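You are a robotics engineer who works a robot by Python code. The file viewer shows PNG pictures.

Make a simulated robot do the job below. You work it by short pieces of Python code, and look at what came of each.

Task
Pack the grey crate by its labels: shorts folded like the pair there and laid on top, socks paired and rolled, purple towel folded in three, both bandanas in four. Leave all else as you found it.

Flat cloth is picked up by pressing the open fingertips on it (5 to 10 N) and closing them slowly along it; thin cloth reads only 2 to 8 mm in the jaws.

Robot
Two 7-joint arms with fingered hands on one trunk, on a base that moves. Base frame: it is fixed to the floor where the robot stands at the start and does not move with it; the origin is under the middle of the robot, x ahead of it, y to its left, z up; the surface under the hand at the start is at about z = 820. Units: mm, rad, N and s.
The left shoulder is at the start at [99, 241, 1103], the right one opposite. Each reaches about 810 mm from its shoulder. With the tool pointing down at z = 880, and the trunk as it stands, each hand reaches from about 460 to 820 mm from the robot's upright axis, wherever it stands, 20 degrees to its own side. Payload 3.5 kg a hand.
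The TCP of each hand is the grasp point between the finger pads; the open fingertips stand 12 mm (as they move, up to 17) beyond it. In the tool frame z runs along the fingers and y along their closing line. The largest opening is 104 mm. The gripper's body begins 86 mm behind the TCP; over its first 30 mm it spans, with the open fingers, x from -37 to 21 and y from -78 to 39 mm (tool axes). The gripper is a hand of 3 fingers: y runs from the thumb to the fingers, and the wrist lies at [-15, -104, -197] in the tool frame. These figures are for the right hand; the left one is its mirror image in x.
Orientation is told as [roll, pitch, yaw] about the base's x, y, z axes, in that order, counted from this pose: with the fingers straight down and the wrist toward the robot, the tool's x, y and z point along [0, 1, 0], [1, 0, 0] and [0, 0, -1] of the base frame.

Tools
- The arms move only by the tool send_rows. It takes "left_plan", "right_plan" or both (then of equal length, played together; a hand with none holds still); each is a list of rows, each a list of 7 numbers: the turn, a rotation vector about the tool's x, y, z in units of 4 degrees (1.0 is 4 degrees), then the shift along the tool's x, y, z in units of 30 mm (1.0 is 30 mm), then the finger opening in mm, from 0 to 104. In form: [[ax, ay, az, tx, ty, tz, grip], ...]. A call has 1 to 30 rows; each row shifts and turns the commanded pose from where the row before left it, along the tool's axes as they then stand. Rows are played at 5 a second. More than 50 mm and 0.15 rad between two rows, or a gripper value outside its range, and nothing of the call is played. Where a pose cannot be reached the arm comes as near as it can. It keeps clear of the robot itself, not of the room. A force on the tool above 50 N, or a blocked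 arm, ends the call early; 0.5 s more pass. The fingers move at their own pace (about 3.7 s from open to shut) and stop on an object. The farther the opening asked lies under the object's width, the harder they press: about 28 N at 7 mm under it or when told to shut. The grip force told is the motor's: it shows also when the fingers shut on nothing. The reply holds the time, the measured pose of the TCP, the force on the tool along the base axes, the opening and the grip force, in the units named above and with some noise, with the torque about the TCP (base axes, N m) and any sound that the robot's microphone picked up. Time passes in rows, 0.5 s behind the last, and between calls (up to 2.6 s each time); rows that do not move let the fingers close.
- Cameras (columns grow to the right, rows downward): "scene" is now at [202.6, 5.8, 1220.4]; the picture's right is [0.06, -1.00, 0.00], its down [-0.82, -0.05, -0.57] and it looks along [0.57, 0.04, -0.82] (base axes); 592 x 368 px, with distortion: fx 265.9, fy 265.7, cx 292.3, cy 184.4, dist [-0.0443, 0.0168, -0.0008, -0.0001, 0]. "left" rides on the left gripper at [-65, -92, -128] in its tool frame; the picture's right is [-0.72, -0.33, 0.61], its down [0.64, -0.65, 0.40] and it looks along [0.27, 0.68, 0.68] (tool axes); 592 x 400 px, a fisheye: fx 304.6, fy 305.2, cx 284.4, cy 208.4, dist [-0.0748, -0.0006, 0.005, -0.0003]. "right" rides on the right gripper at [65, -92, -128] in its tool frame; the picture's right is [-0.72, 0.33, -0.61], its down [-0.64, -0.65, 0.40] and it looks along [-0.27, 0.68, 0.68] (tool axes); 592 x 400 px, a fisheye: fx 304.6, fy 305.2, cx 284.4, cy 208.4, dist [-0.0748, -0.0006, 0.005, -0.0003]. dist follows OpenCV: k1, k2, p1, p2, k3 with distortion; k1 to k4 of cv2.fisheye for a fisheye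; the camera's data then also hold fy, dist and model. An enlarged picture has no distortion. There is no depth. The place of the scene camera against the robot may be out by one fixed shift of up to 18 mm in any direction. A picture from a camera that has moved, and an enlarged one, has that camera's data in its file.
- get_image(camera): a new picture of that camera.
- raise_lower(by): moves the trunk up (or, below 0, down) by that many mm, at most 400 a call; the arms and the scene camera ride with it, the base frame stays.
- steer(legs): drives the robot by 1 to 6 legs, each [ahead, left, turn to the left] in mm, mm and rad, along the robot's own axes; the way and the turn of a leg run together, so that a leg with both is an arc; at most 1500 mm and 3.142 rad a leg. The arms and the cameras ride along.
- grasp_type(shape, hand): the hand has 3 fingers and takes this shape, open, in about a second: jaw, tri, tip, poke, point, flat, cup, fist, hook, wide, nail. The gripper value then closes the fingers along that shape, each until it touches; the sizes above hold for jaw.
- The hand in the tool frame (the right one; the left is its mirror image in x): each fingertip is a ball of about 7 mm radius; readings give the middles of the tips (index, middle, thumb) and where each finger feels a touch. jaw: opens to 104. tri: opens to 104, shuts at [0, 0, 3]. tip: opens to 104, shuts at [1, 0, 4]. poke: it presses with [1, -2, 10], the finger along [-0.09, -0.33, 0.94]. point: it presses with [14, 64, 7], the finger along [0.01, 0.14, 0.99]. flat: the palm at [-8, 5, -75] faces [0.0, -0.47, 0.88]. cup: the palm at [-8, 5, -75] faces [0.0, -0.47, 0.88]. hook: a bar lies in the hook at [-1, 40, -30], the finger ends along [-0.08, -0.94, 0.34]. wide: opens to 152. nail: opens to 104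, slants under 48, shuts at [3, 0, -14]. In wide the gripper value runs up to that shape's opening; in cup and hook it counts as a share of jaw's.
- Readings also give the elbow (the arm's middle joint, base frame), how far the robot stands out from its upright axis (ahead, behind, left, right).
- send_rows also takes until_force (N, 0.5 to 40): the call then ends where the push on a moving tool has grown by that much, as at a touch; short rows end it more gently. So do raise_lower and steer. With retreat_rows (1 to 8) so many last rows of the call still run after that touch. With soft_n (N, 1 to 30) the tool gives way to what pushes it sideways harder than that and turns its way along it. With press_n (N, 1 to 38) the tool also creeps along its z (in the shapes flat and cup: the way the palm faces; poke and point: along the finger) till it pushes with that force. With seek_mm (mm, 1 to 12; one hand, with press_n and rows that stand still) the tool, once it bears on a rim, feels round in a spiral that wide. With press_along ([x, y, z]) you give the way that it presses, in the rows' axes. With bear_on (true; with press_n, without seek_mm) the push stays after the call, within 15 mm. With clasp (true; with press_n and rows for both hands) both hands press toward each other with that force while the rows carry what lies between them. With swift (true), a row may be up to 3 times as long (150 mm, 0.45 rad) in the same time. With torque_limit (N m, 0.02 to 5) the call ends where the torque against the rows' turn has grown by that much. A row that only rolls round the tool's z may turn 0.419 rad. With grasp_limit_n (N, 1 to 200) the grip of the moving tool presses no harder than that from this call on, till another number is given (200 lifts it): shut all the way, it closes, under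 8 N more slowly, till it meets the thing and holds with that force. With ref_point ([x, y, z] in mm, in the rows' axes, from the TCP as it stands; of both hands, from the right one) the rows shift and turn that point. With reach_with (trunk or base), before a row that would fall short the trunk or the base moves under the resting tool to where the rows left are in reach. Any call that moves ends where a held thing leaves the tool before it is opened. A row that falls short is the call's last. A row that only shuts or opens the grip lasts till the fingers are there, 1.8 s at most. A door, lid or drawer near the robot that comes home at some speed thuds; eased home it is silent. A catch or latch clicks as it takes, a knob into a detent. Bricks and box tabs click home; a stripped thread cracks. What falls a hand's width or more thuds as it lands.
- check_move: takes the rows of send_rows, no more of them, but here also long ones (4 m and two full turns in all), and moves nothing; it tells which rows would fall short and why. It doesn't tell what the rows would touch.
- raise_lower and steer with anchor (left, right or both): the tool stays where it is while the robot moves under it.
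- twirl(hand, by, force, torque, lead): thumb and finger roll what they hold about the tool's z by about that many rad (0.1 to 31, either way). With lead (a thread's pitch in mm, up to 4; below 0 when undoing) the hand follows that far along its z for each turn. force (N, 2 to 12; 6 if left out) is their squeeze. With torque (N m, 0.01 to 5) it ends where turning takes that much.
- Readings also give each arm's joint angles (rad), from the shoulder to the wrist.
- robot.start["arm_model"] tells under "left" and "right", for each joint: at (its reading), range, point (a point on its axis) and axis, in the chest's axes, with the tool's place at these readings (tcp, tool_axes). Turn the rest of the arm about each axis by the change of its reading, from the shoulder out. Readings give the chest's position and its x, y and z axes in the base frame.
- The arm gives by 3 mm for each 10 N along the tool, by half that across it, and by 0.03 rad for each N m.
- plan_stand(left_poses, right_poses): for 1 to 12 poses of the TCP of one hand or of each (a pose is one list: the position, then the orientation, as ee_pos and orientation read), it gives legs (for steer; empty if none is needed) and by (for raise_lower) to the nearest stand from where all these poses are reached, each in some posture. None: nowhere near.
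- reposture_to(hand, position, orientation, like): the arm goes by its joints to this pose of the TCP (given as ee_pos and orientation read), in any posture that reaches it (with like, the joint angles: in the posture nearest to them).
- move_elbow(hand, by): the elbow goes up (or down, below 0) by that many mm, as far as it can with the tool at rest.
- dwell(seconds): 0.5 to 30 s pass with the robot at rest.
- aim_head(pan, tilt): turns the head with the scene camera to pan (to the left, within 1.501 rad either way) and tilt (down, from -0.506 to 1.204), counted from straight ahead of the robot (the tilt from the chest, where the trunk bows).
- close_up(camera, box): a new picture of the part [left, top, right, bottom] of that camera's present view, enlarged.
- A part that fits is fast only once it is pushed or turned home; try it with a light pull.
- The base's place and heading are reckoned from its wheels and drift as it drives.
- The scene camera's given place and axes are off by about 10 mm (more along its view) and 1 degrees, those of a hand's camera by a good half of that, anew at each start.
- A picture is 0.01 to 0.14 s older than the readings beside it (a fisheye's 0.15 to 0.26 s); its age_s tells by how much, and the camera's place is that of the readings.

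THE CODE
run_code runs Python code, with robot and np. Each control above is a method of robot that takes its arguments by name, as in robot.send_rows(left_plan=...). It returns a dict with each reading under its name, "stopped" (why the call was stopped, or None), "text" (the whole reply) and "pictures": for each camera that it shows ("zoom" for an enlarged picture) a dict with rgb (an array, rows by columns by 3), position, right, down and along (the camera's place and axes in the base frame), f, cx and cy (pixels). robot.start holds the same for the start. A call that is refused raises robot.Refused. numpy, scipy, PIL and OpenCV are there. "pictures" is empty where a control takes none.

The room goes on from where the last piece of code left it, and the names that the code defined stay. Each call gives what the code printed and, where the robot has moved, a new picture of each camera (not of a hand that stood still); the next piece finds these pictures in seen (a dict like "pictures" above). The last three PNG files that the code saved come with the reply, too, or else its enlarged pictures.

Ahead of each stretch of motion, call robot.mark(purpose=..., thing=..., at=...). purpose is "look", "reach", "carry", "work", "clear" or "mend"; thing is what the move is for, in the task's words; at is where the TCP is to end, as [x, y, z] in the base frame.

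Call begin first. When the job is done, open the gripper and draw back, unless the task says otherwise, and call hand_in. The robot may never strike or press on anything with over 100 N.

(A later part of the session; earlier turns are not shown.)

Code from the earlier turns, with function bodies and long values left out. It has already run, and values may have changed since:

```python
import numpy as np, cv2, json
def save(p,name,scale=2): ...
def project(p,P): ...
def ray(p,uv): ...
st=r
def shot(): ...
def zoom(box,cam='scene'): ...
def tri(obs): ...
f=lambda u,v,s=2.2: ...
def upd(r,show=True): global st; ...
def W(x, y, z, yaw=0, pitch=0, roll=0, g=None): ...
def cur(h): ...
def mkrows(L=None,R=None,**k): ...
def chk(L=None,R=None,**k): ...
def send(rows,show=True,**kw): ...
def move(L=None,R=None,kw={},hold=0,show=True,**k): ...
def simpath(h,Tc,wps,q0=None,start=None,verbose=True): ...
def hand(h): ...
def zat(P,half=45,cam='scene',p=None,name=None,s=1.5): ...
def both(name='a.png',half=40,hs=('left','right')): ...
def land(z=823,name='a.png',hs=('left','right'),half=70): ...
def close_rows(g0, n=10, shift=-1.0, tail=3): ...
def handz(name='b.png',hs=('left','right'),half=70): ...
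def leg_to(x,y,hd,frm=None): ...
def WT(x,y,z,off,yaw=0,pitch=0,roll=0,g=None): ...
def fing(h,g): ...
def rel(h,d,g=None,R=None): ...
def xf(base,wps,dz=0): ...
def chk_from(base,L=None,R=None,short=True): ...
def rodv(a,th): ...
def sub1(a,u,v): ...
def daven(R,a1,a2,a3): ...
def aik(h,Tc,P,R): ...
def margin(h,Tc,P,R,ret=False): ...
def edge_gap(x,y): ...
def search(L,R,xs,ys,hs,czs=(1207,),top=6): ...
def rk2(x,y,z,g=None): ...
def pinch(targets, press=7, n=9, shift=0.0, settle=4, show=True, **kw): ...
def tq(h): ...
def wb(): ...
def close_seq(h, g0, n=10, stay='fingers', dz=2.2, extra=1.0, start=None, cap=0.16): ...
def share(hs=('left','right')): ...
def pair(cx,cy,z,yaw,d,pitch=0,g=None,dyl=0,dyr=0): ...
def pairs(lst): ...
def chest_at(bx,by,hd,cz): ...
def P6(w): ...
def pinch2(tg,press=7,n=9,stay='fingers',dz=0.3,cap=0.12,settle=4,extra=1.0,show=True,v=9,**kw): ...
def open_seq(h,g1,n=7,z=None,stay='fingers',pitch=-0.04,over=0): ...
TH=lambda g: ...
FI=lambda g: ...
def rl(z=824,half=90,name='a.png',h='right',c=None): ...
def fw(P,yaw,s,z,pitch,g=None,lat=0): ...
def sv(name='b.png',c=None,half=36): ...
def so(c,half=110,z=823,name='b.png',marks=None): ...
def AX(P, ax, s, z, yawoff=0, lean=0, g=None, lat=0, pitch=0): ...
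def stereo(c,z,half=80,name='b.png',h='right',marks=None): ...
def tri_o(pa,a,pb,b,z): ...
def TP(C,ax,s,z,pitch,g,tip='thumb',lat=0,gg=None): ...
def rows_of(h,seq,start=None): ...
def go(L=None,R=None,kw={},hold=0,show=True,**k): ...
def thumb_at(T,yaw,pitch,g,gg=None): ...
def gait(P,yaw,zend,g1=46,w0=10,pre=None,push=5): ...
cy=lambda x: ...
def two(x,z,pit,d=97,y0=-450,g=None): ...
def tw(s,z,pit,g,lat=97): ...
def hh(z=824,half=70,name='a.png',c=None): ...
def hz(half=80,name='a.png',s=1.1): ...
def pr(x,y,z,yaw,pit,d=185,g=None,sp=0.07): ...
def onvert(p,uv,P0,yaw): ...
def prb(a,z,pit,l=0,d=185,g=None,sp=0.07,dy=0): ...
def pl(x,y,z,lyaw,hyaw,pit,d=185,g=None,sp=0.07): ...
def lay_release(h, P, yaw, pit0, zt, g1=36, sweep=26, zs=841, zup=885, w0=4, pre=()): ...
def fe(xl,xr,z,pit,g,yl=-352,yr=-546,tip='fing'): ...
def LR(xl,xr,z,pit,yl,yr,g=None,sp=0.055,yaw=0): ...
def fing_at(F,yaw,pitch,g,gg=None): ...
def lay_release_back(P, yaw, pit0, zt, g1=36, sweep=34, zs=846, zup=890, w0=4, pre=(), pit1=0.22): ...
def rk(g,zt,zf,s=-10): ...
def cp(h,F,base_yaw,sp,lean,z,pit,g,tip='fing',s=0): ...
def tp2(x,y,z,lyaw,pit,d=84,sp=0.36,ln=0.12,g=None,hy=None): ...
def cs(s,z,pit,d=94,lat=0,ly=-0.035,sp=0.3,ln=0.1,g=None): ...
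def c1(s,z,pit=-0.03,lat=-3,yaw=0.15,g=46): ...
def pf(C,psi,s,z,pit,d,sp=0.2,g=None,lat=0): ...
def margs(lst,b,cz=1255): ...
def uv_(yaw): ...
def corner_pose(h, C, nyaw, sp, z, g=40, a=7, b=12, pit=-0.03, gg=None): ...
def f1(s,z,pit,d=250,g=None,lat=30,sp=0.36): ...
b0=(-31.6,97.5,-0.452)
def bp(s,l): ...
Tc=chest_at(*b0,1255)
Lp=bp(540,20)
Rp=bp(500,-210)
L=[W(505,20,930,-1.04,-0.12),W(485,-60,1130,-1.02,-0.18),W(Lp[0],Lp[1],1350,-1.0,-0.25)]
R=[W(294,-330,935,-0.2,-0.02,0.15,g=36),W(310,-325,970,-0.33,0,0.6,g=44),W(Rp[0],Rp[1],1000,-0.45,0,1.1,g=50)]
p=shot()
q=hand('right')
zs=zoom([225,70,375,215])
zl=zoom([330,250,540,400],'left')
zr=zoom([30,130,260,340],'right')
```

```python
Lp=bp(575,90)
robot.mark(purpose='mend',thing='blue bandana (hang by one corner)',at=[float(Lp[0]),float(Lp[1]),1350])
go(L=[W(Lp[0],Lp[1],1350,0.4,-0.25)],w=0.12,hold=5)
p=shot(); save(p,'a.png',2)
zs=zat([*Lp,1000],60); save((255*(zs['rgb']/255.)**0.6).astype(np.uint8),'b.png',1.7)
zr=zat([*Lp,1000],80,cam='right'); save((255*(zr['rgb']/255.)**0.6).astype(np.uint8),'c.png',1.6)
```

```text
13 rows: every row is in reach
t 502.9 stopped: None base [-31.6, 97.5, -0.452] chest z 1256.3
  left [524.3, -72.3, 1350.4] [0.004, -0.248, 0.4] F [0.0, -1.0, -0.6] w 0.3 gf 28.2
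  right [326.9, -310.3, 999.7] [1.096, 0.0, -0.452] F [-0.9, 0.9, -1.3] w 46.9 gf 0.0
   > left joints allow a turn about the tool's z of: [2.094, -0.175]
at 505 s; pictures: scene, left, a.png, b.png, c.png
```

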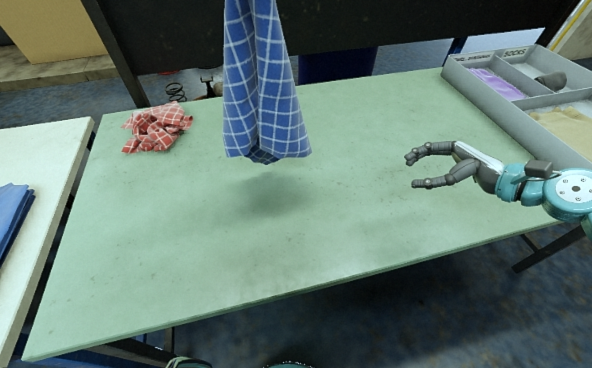

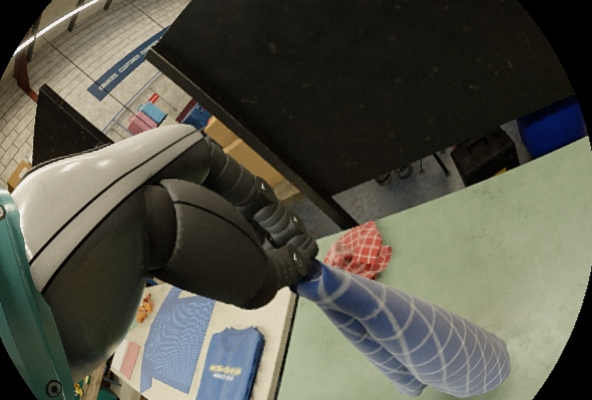

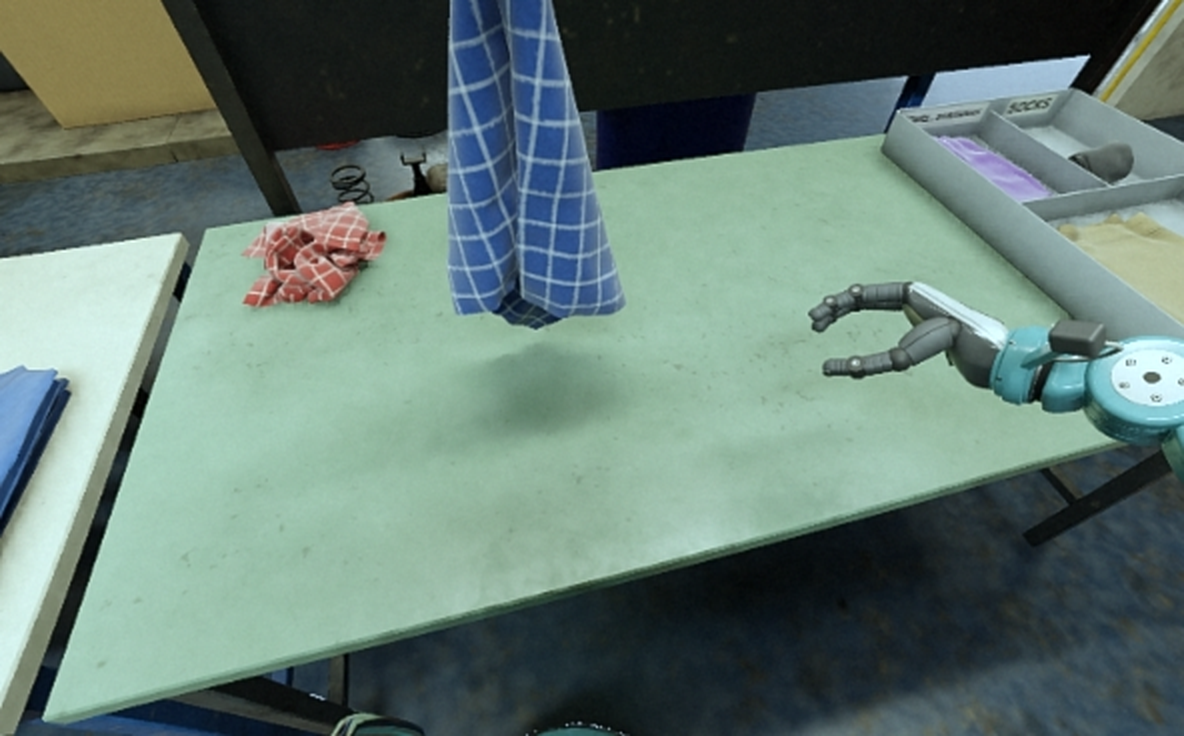

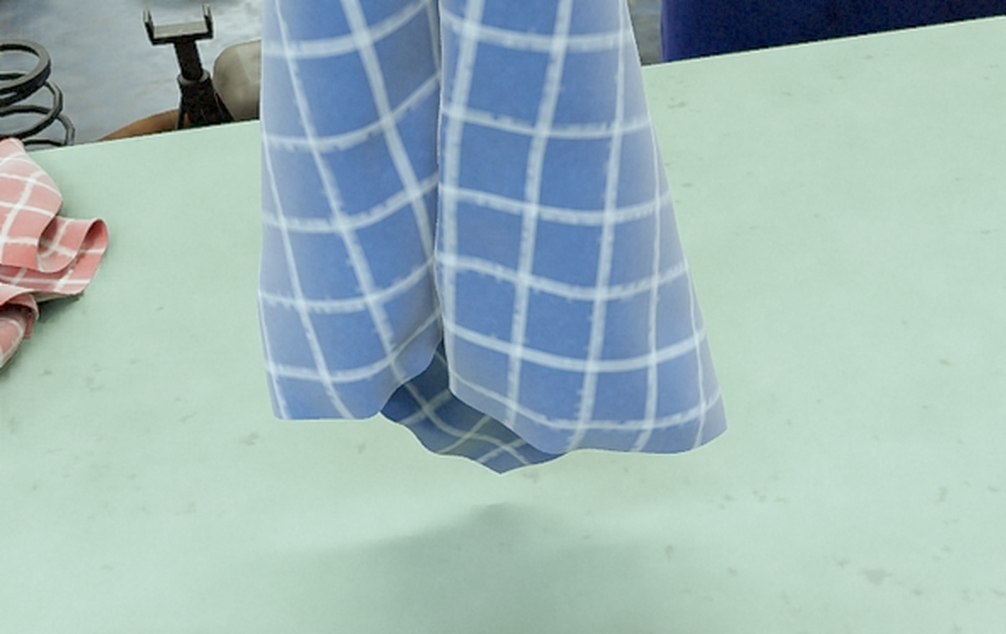

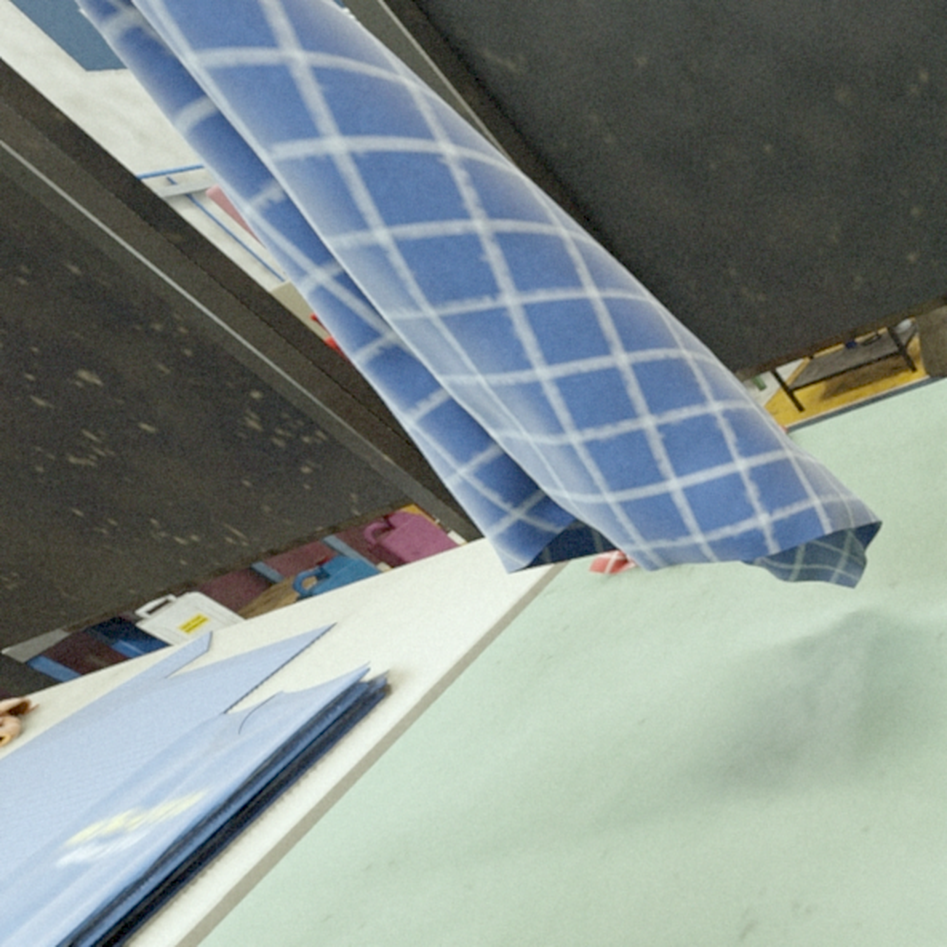

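```python
zl=zoom([285,235,425,375],'left'); save((255*(zl['rgb']/255.)**0.9).astype(np.uint8),'a.png',1.7)
zs2=zoom([225,110,320,175]); save((255*(zs2['rgb']/255.)**0.6).astype(np.uint8),'b.png',1.8)
zs3=zoom([200,0,320,110]); save((255*(zs3['rgb']/255.)**0.6).astype(np.uint8),'c.png',1.8)
```

```text
at 505 s; pictures: a.png, b.png, c.png
```

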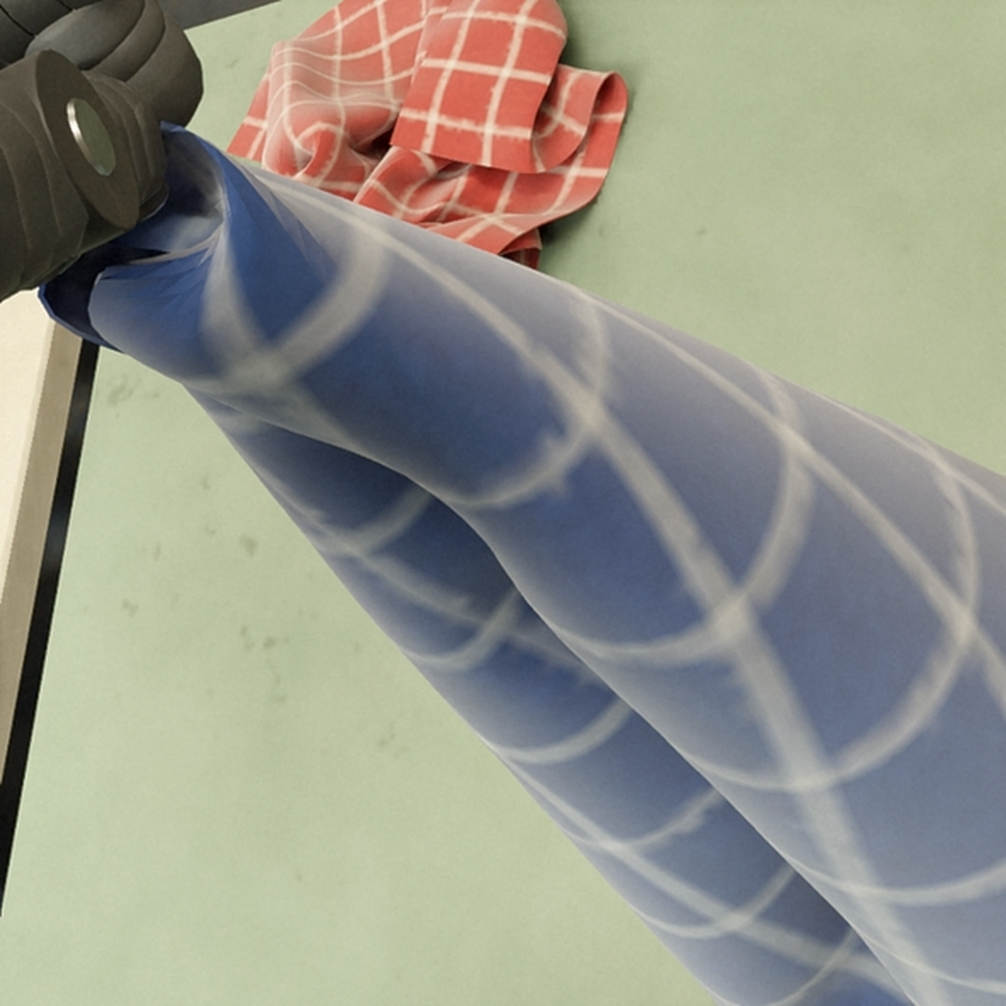

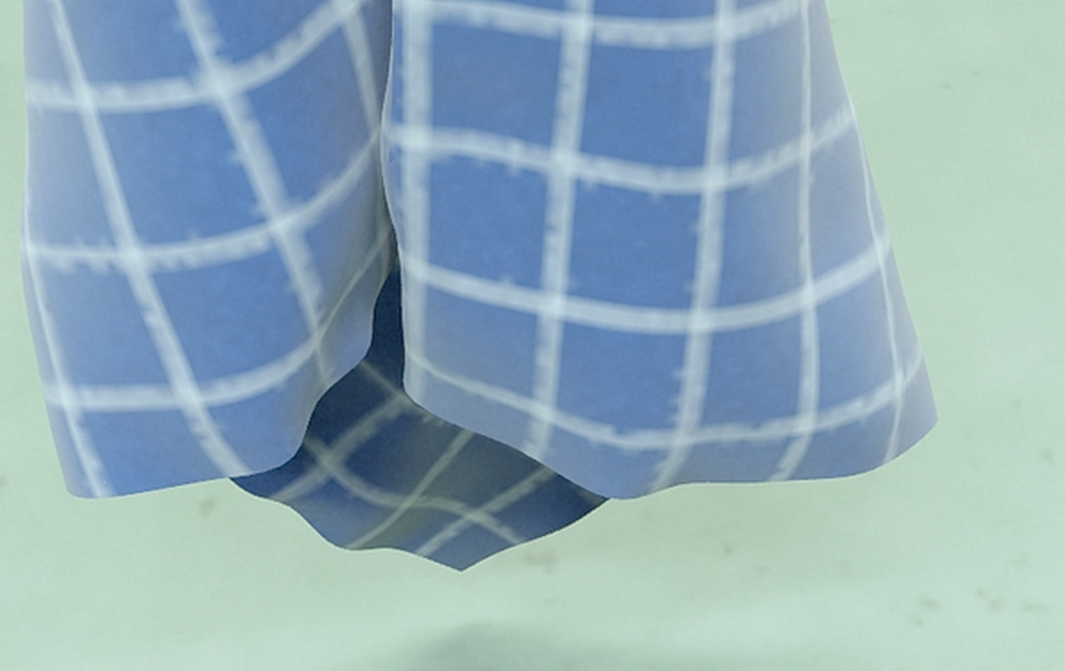

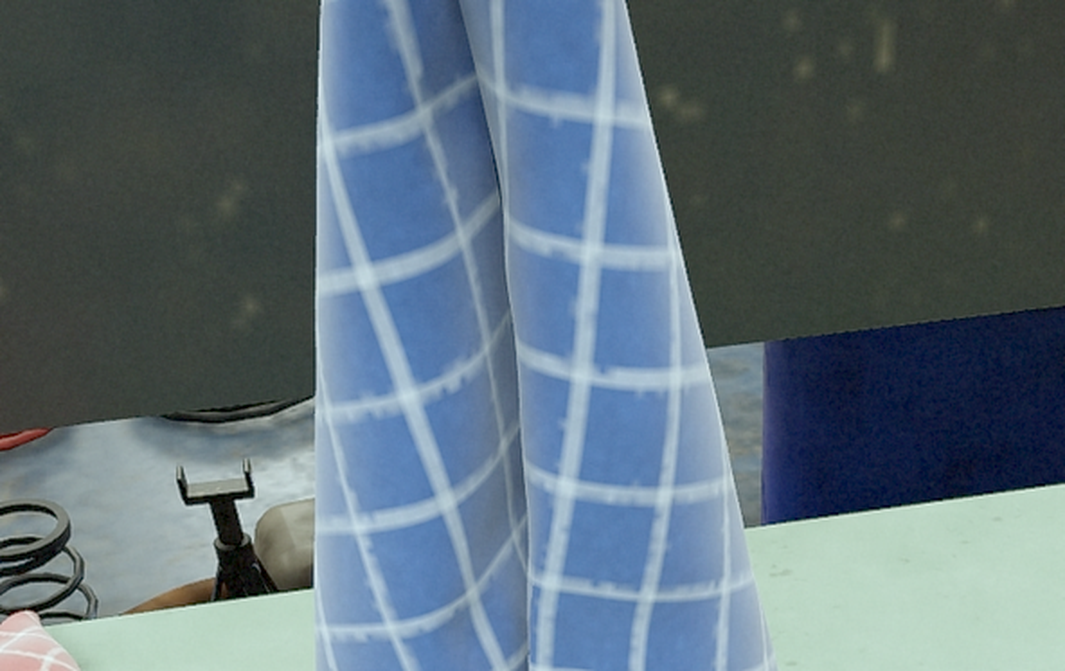

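```python
zs=zoom([225,110,320,175]); zr2=zat([*bp(575,40),970],42,cam='right')
save((255*(zr2['rgb']/255.)**0.6).astype(np.uint8),'b.png',1.6)
im=np.ascontiguousarray((255*(zr2['rgb']/255.)**0.6).astype(np.uint8)); im=cv2.resize(im,None,fx=1.6,fy=1.6,interpolation=cv2.INTER_CUBIC)
for nm,uv in dict(L3=(542,410),L4=(685,438),L5=(806,418),L6=(897,380),E=(938,420),C=(462,571)).items():
    d=ray(zs,(uv[0]/1.8,uv[1]/1.8))[0]; Ps=zs['position']+d*np.linspace(480,820,18)[:,None]
    q=project(zr2,Ps)*1.6
    for a in q: cv2.circle(im,(int(a[0]),int(a[1])),2,(255,0,0),-1)
    cv2.putText(im,nm,(int(q[8][0]),int(q[8][1])),0,0.6,(255,255,0),2)
save(im,'a.png',1); save((255*(zs['rgb']/255.)**0.6).astype(np.uint8),'c.png',1.8)
```

```text
at 505 s; pictures: b.png, a.png, c.png
```

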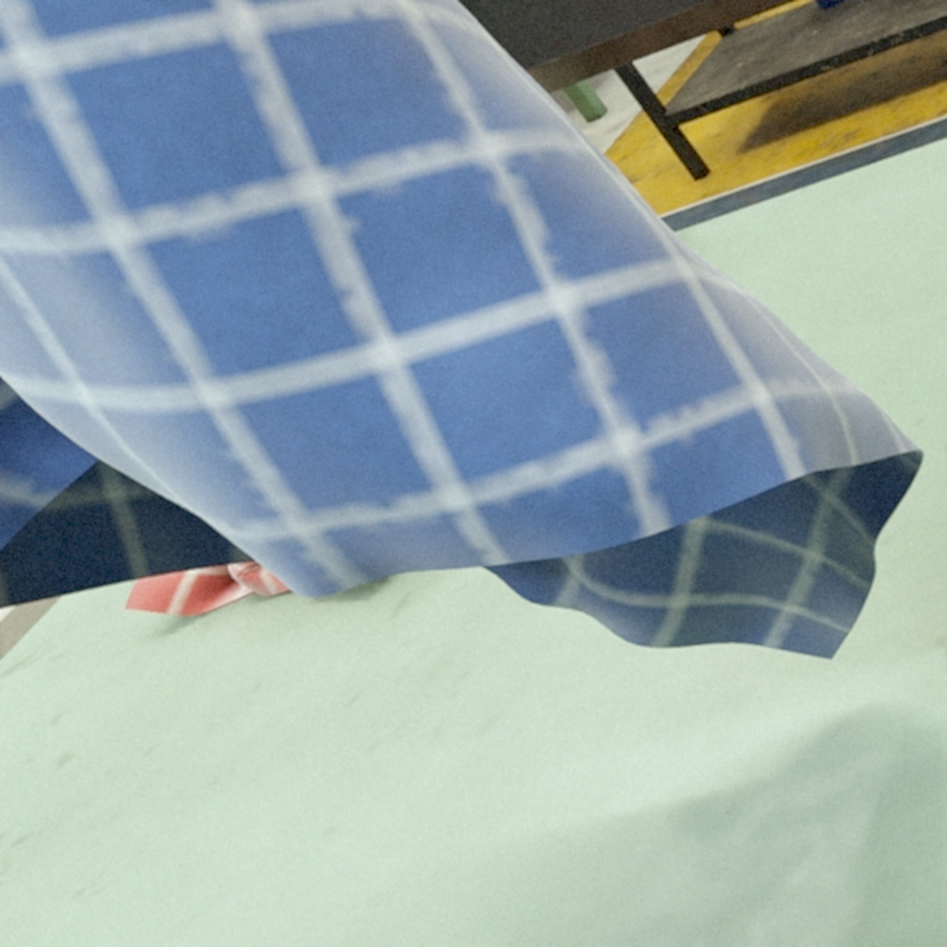

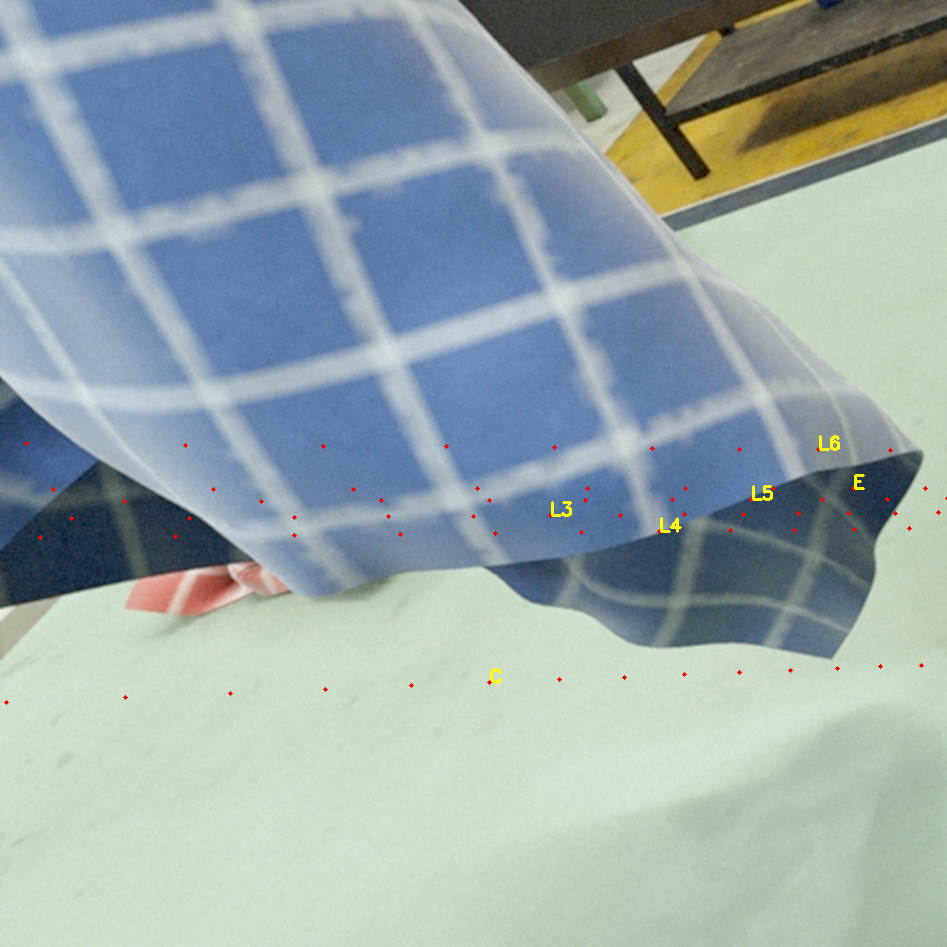

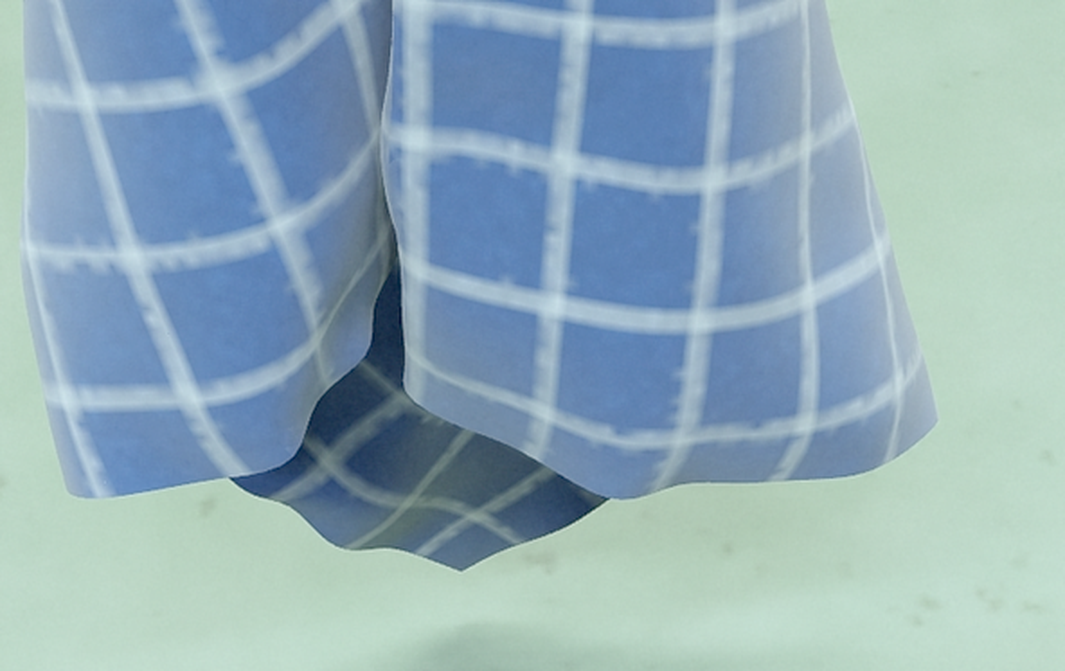

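```python
def sl(P,b=None):
    b=b or st['robot x, y, heading']; u,n=uv_(b[2]); d=np.array(P[:2])-np.array(b[:2]); return np.round([d@u,d@n,P[2]],1)
for nm,a,b in (('L4',(685,438),(293,527)),('L5',(806,418),(457,497)),('L6',(897,380),(623,445)),('C',(462,571),(832,658)),('L4up',(700,322),(207,393)),('L5up',(806,296),(390,355)),('L6up',(880,250),(562,300))):
    X,e=tri([(zs,np.array(a)/1.8),(zr2,np.array(b)/1.6)]); print(nm,X,sl(X),e)
print(sl(st['left_ee_pos']),sl(st['right_ee_pos']),sl(zr2['position']),sl(zs['position']))
```

```text
L4 [466.6 -96.  992.2] [532.7  43.5 992.2] [0.7, 0.7]
L5 [ 469.8 -123.8  985.2] [547.7  19.9 985.2] [0.3, 0.3]
L6 [ 481.2 -149.3  977.8] [569.1   2.  977.8] [0.3, 0.3]
C [596.9 -74.3 832.4] [640.4 120.  832.4] [1.5, 1.5]
L4up [ 469.3 -100.7 1020. ] [ 537.2   40.5 1020. ] [1.0, 1.0]
L5up [ 478.1 -126.5 1011.4] [ 556.3   21.1 1011.4] [0.8, 0.8]
L6up [ 494.3 -149.7 1003.5] [ 581.1    7.3 1003.5] [0.5, 0.5]
[ 574.2   90.1 1350.4] [ 500.6 -210.3  999.7] [ 403.3 -299.9 1112.9] [ 132.2   -7.3 1379.9]
at 505 s; pictures: none, as the robot has not moved
```

```python
hd=-0.452
G=bp(587,26)
robot.mark(purpose='reach',thing='blue bandana (lower edge)',at=[float(G[0]),float(G[1]),992])
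go(R=[W(*bp(565,-110),995,hd,0,1.3,g=85),W(*bp(587,-35),992,hd,0,1.4,g=98),W(*G,992,hd,0,1.4,g=98)],v=22,hold=1,show=False)
z=zat([*G,992],70,cam='right'); save((255*(z['rgb']/255.)**0.6).astype(np.uint8),'a.png',1.3)
z=zat([*G,992],45); save((255*(z['rgb']/255.)**0.6).astype(np.uint8),'b.png',1.5); print(st['right_width'],st['left_width'])
```

```text
13 rows: every row is in reach
96.6 0.3
at 508 s; pictures: scene, right, a.png, b.png
```

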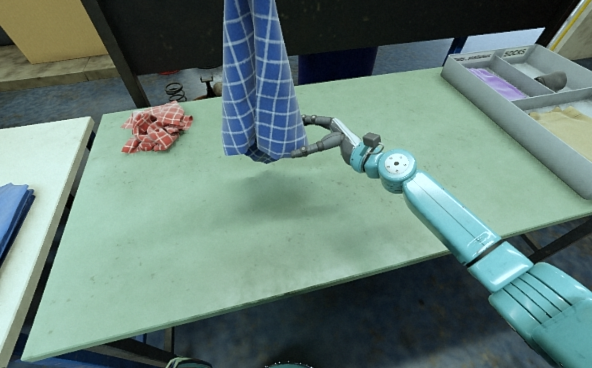

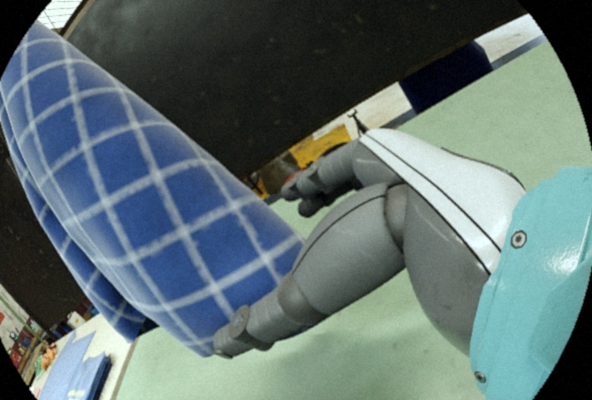

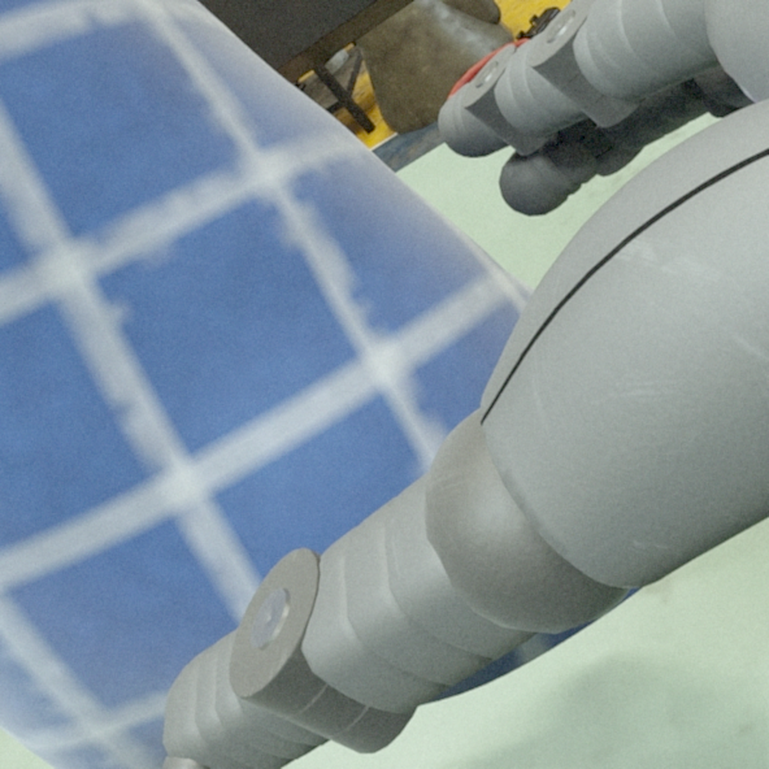

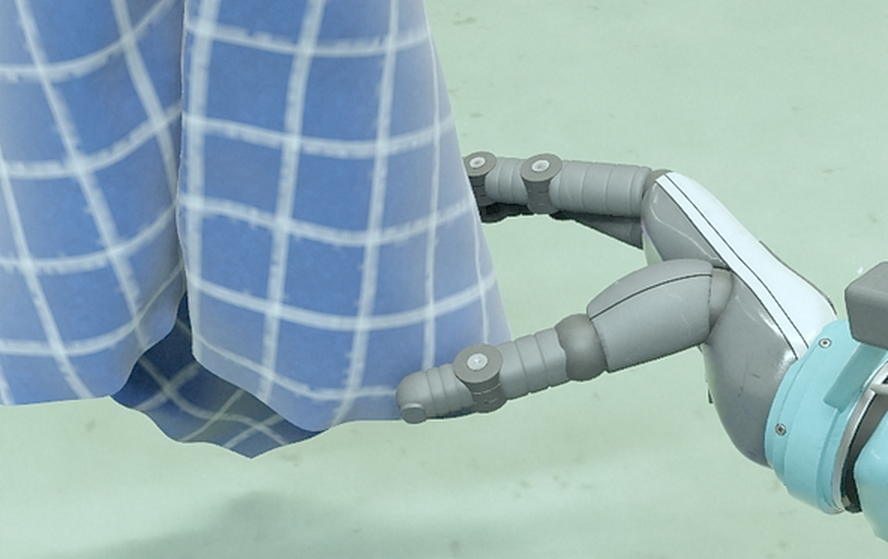

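```python
seq=[W(*bp(587+3*a,26+12*min(1,2*a)),992+3*a,hd,0,1.4,g=98*(1-a)) for a in np.linspace(0,1,15)[1:]]
rows=rows_of('right',seq)+[[0,0,0,0,0,0,0]]*3
send({'right_plan':rows})
z=zat([*G,992],90,cam='right'); save((255*(z['rgb']/255.)**0.6).astype(np.uint8),'a.png',1.3)
z=zat([*G,992],45); save((255*(z['rgb']/255.)**0.6).astype(np.uint8),'b.png',1.5)
```

```text
t 512.4 stopped: None base [-31.6, 97.5, -0.452] chest z 1256.3
  left [524.5, -72.4, 1350.1] [0.004, -0.248, 0.4] F [0.1, -0.5, -0.6] w 0.3 gf 27.8
  right [515.9, -124.8, 994.2] [1.4, 0.005, -0.45] F [-1.9, 0.3, -1.6] w 3.8 gf 27.6
   > right joints allow a turn about the tool's z of: [0.0, 0.0]
at 513 s; pictures: scene, right, a.png, b.png
```

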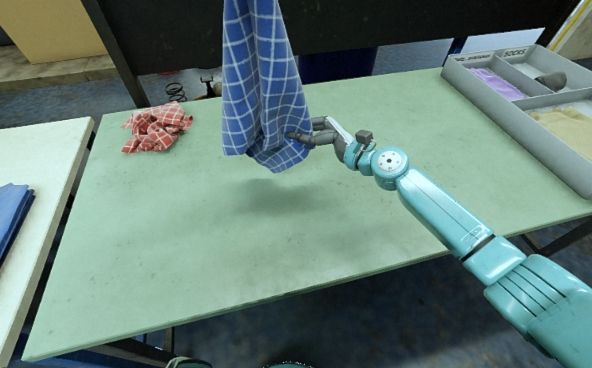

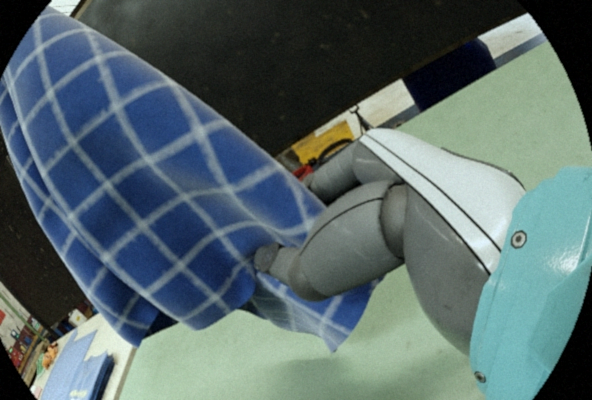

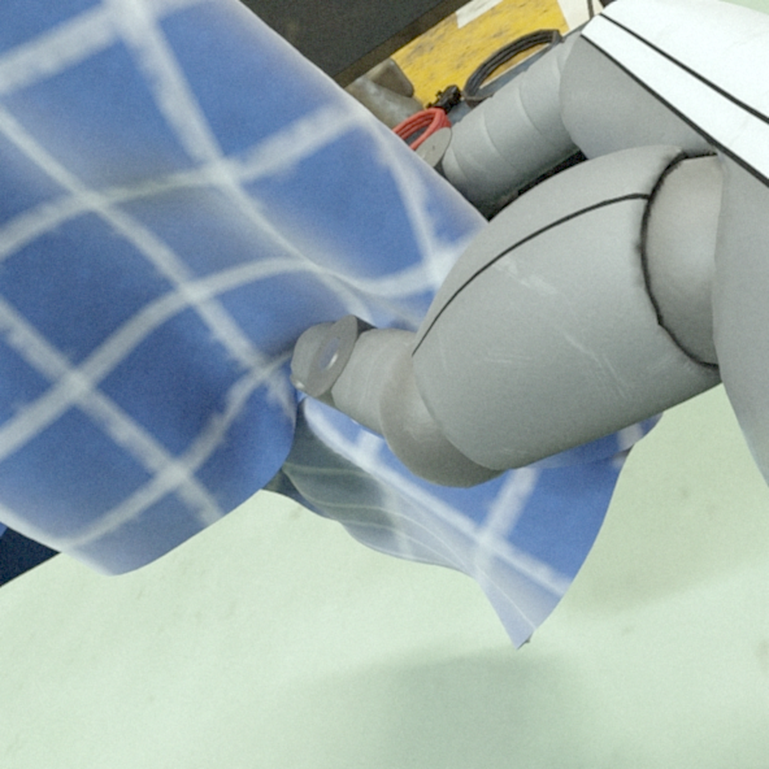

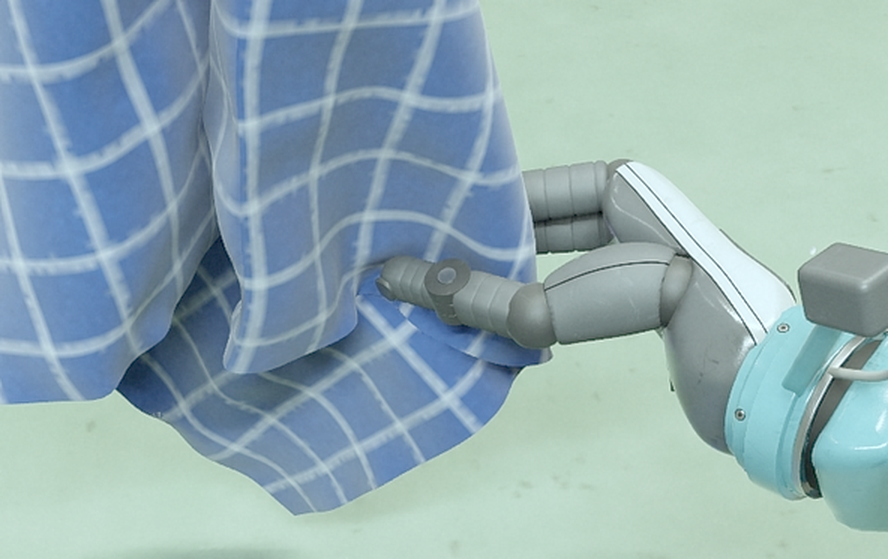

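```python
def Wb(s,l,z,yaw=0,pit=0,ro=0,g=None):
    b=st['robot x, y, heading']; u,n=uv_(b[2]); P=np.array(b[:2])+s*u+l*n
    return W(P[0],P[1],z,b[2]+yaw,pit,ro,g)
L=[Wb(520,150,1300,0.25,-0.15),Wb(440,215,1225,-0.4,0.0)]; R=[Wb(530,-30,1005,0.05,0,1.0),Wb(440,-75,1038,0.15,0,0.6)]
print(margs(list(zip(L,R)),b0))
robot.mark(purpose='mend',thing='blue bandana (spread)',at=[float(v) for v in R[-1][0]])
go(L,R,v=22,hold=4)
p=shot(); save(p,'a.png',2)
```

```text
[(0.47, 0.74), (0.42, 0.28)]
13 rows: every row is in reach
t 514.8 stopped: stopped in row 6 (left hand): the held thing left the tool; the commanded pose is now the measured one base [-31.6, 97.5, -0.452] chest z 1255.8
  left [505.7, -7.6, 1309.3] [0.002, -0.171, -0.101] F [0.4, -0.6, 0.0] w 0.3 gf 25.6
  right [447.0, -159.3, 1002.9] [1.07, -0.005, -0.412] F [0.2, 0.3, -2.0] w 3.5 gf 28.4
   > left joints allow a turn about the tool's z of: [2.443, -1.396]
   > right joints allow a turn about the tool's z of: [2.443, -0.175]
   > stopped in row 6 (left hand): the held thing left the tool; the commanded pose is now the measured one
at 515 s; pictures: scene, right, left, a.png
```

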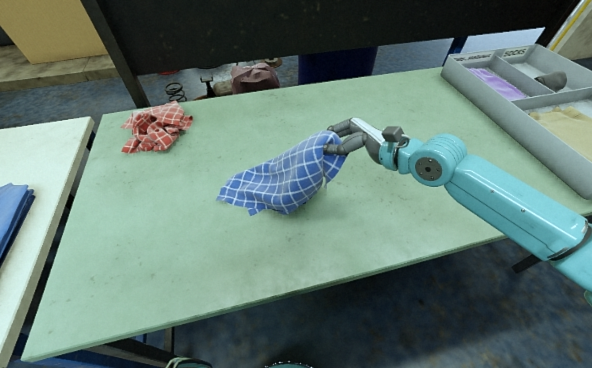

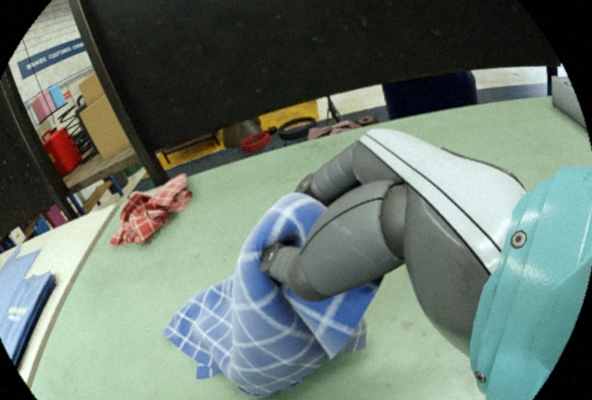

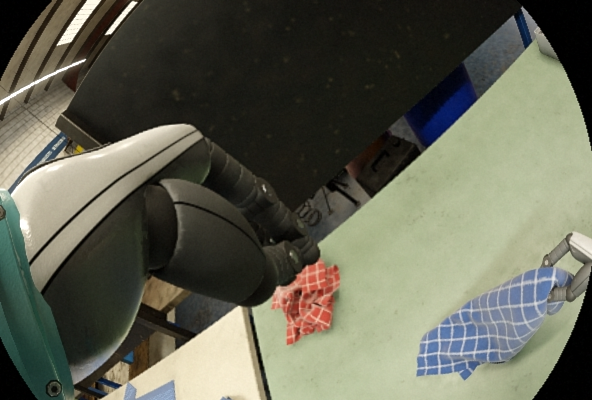

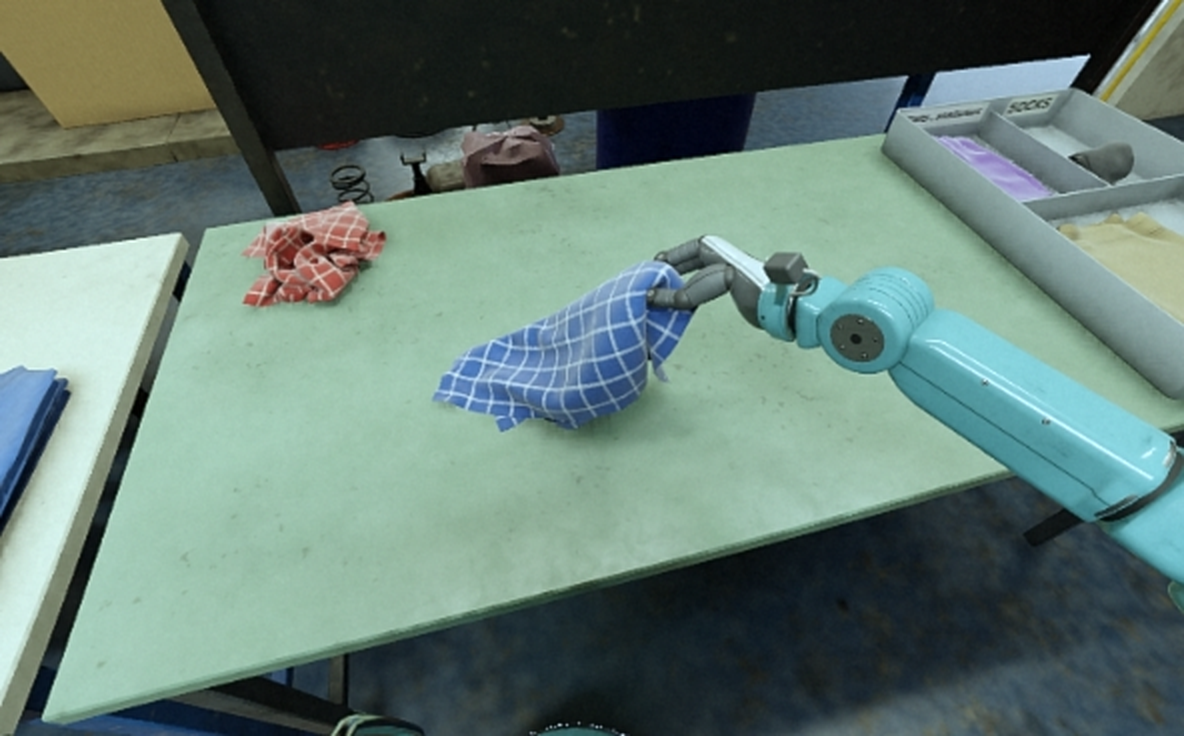

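```python
zs=zoom([205,115,365,230]); save((255*(zs['rgb']/255.)**0.7).astype(np.uint8),'a.png',1.9)
zl=zoom([400,240,592,400],'left'); save((255*(zl['rgb']/255.)**0.9).astype(np.uint8),'b.png',1.7)
zr=zoom([150,180,390,400],'right'); save((255*(zr['rgb']/255.)**0.7).astype(np.uint8),'c.png',1.7)
```

```text
at 517 s; pictures: a.png, b.png, c.png
```

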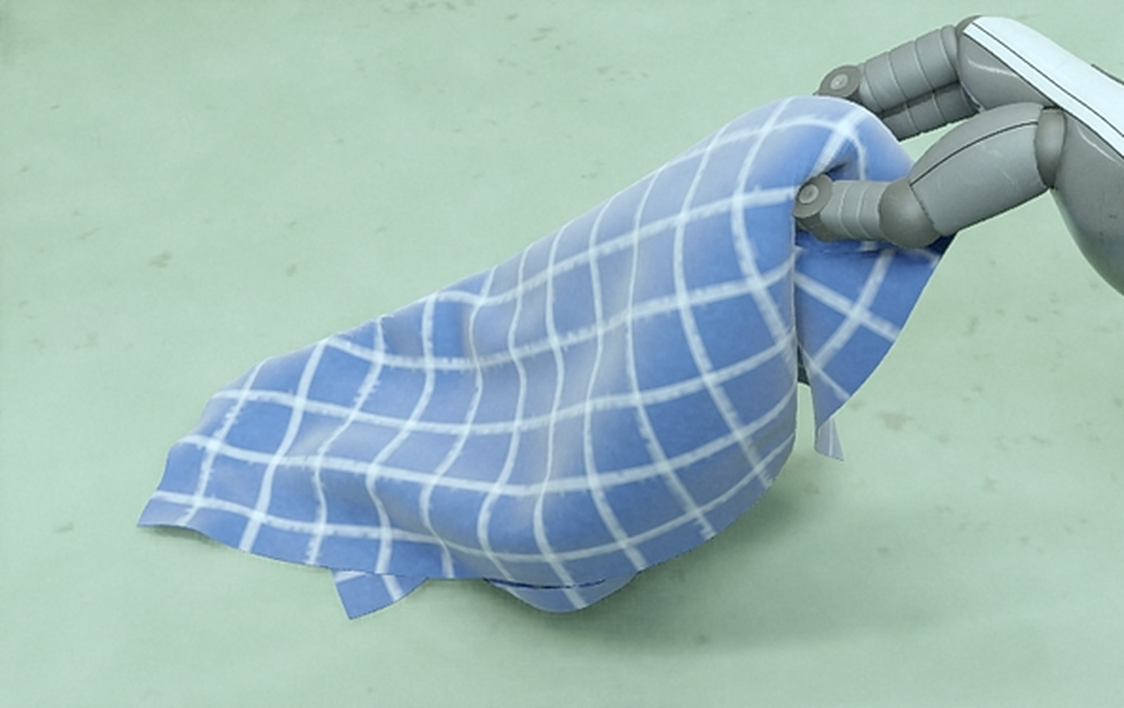

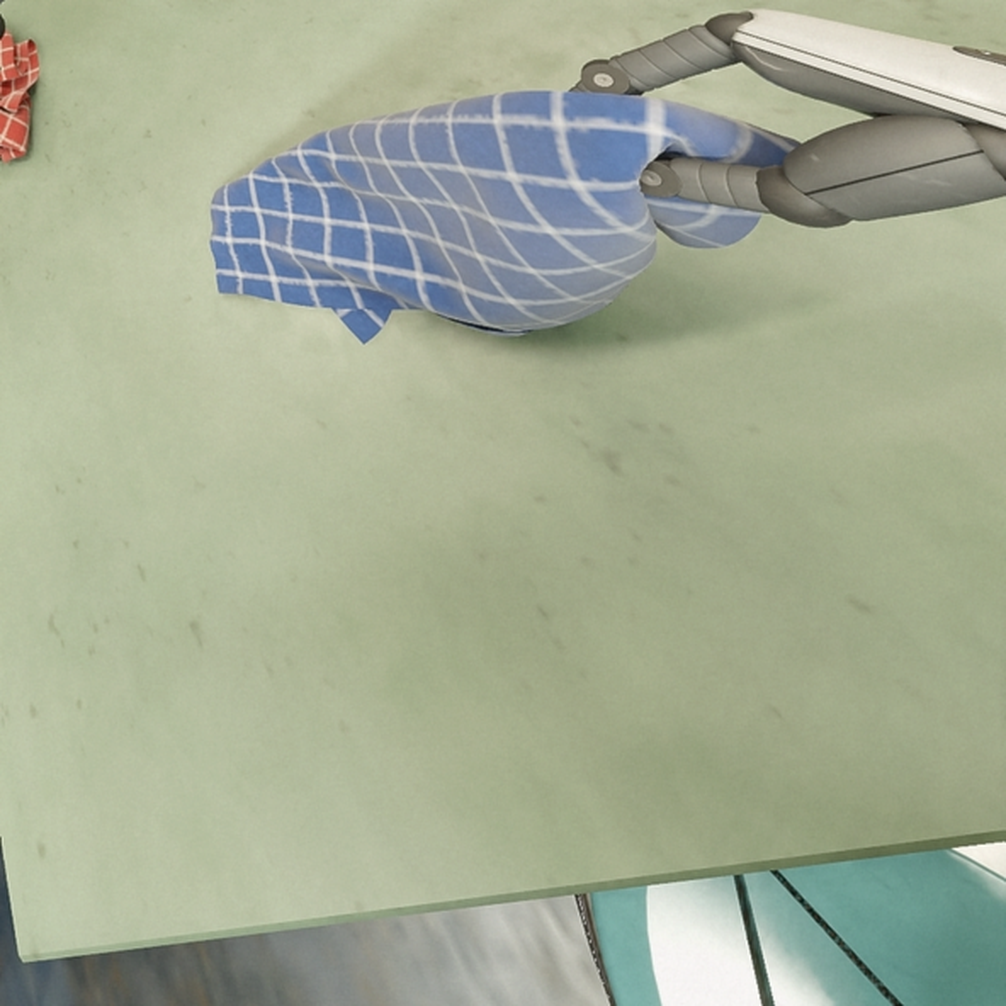

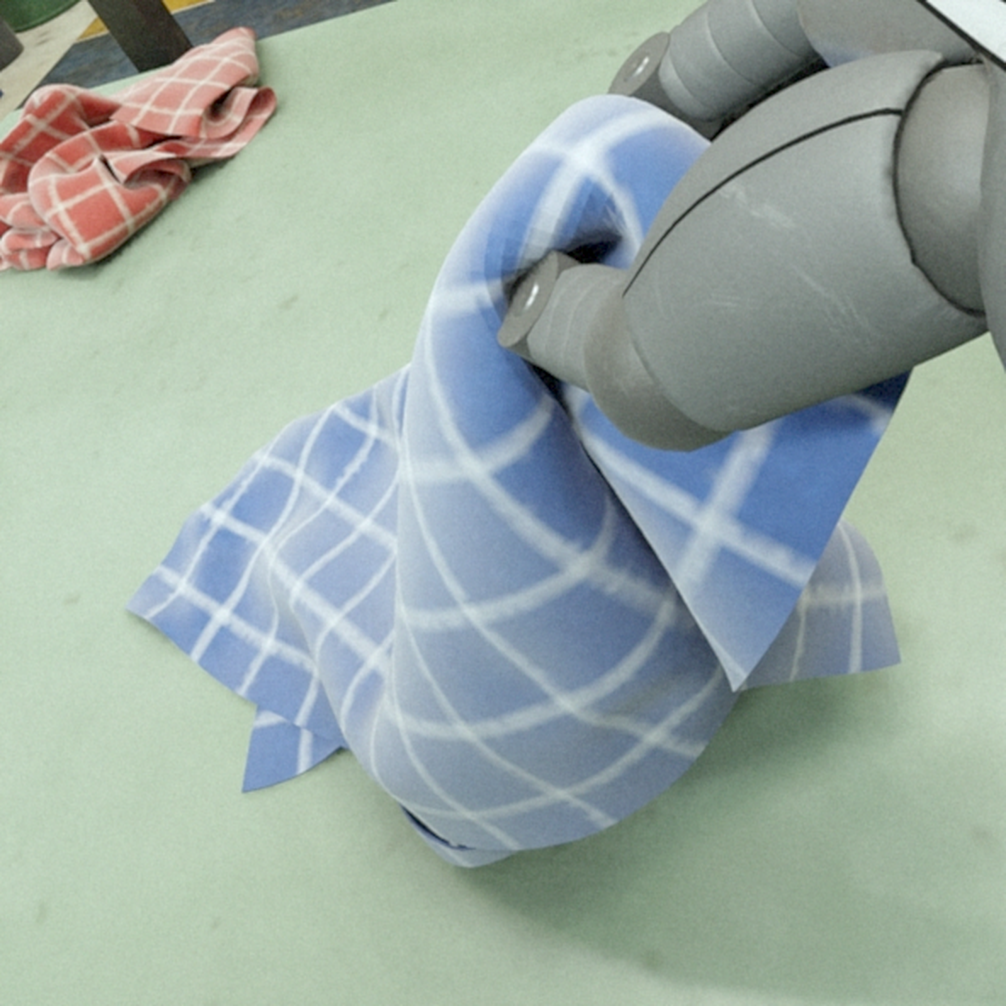

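```python
def T3(nm,*obs):
    X,e=tri([(p_,np.array(uv)/s_) for p_,uv,s_ in obs]); print(nm,X,sl(X),e); return X
T3('A',(zs,(138,525),1.9),(zl,(218,292),1.7),(zr,(126,608),1.7))
T3('D',(zs,(350,619),1.9),(zl,(364,344),1.7),(zr,(243,792),1.7))
T3('B?',(zs,(843,460),1.9),(zr,(901,660),1.7))
T3('B??',(zs,(843,460),1.9),(zr,(737,690),1.7))
T3('C?',(zs,(815,450),1.9),(zr,(737,690),1.7))
T3('C??',(zs,(815,430),1.9),(zr,(737,690),1.7))
T3('e11',(zs,(710,538),1.9),(zr,(612,825),1.7))
T3('e12',(zs,(768,484),1.9),(zr,(703,752),1.7))
print(sl(st['right_ee_pos']))
z=zoom([300,140,360,200]); save((255*(z['rgb']/255.)**0.6).astype(np.uint8),'a.png',1.9)
```

```text
A [535.3  81.5 815.6] [517.  233.2 815.6] [0.4, 2.0, 2.0]
D [457.3   7.9 816.8] [478.9 132.9 816.8] [0.6, 1.4, 1.8]
B? [ 446.8 -205.2  839.2] [562.6 -63.4 839.2] [0.3, 0.3]
B?? [ 408.4 -173.3  909.4] [514.1 -51.4 909.4] [8.0, 8.0]
C? [ 417.6 -170.2  899.8] [521.  -44.6 899.8] [3.3, 3.3]
C?? [ 416.1 -170.4  909.8] [519.7 -45.5 909.8] [0.4, 0.4]
e11 [ 412.7 -129.1  865.1] [498.7  -9.8 865.1] [0.4, 0.4]
e12 [ 418.9 -155.5  879.1] [515.8 -30.8 879.1] [0.2, 0.2]
[ 542.7  -22.  1002.9]
at 517 s; pictures: a.png
```

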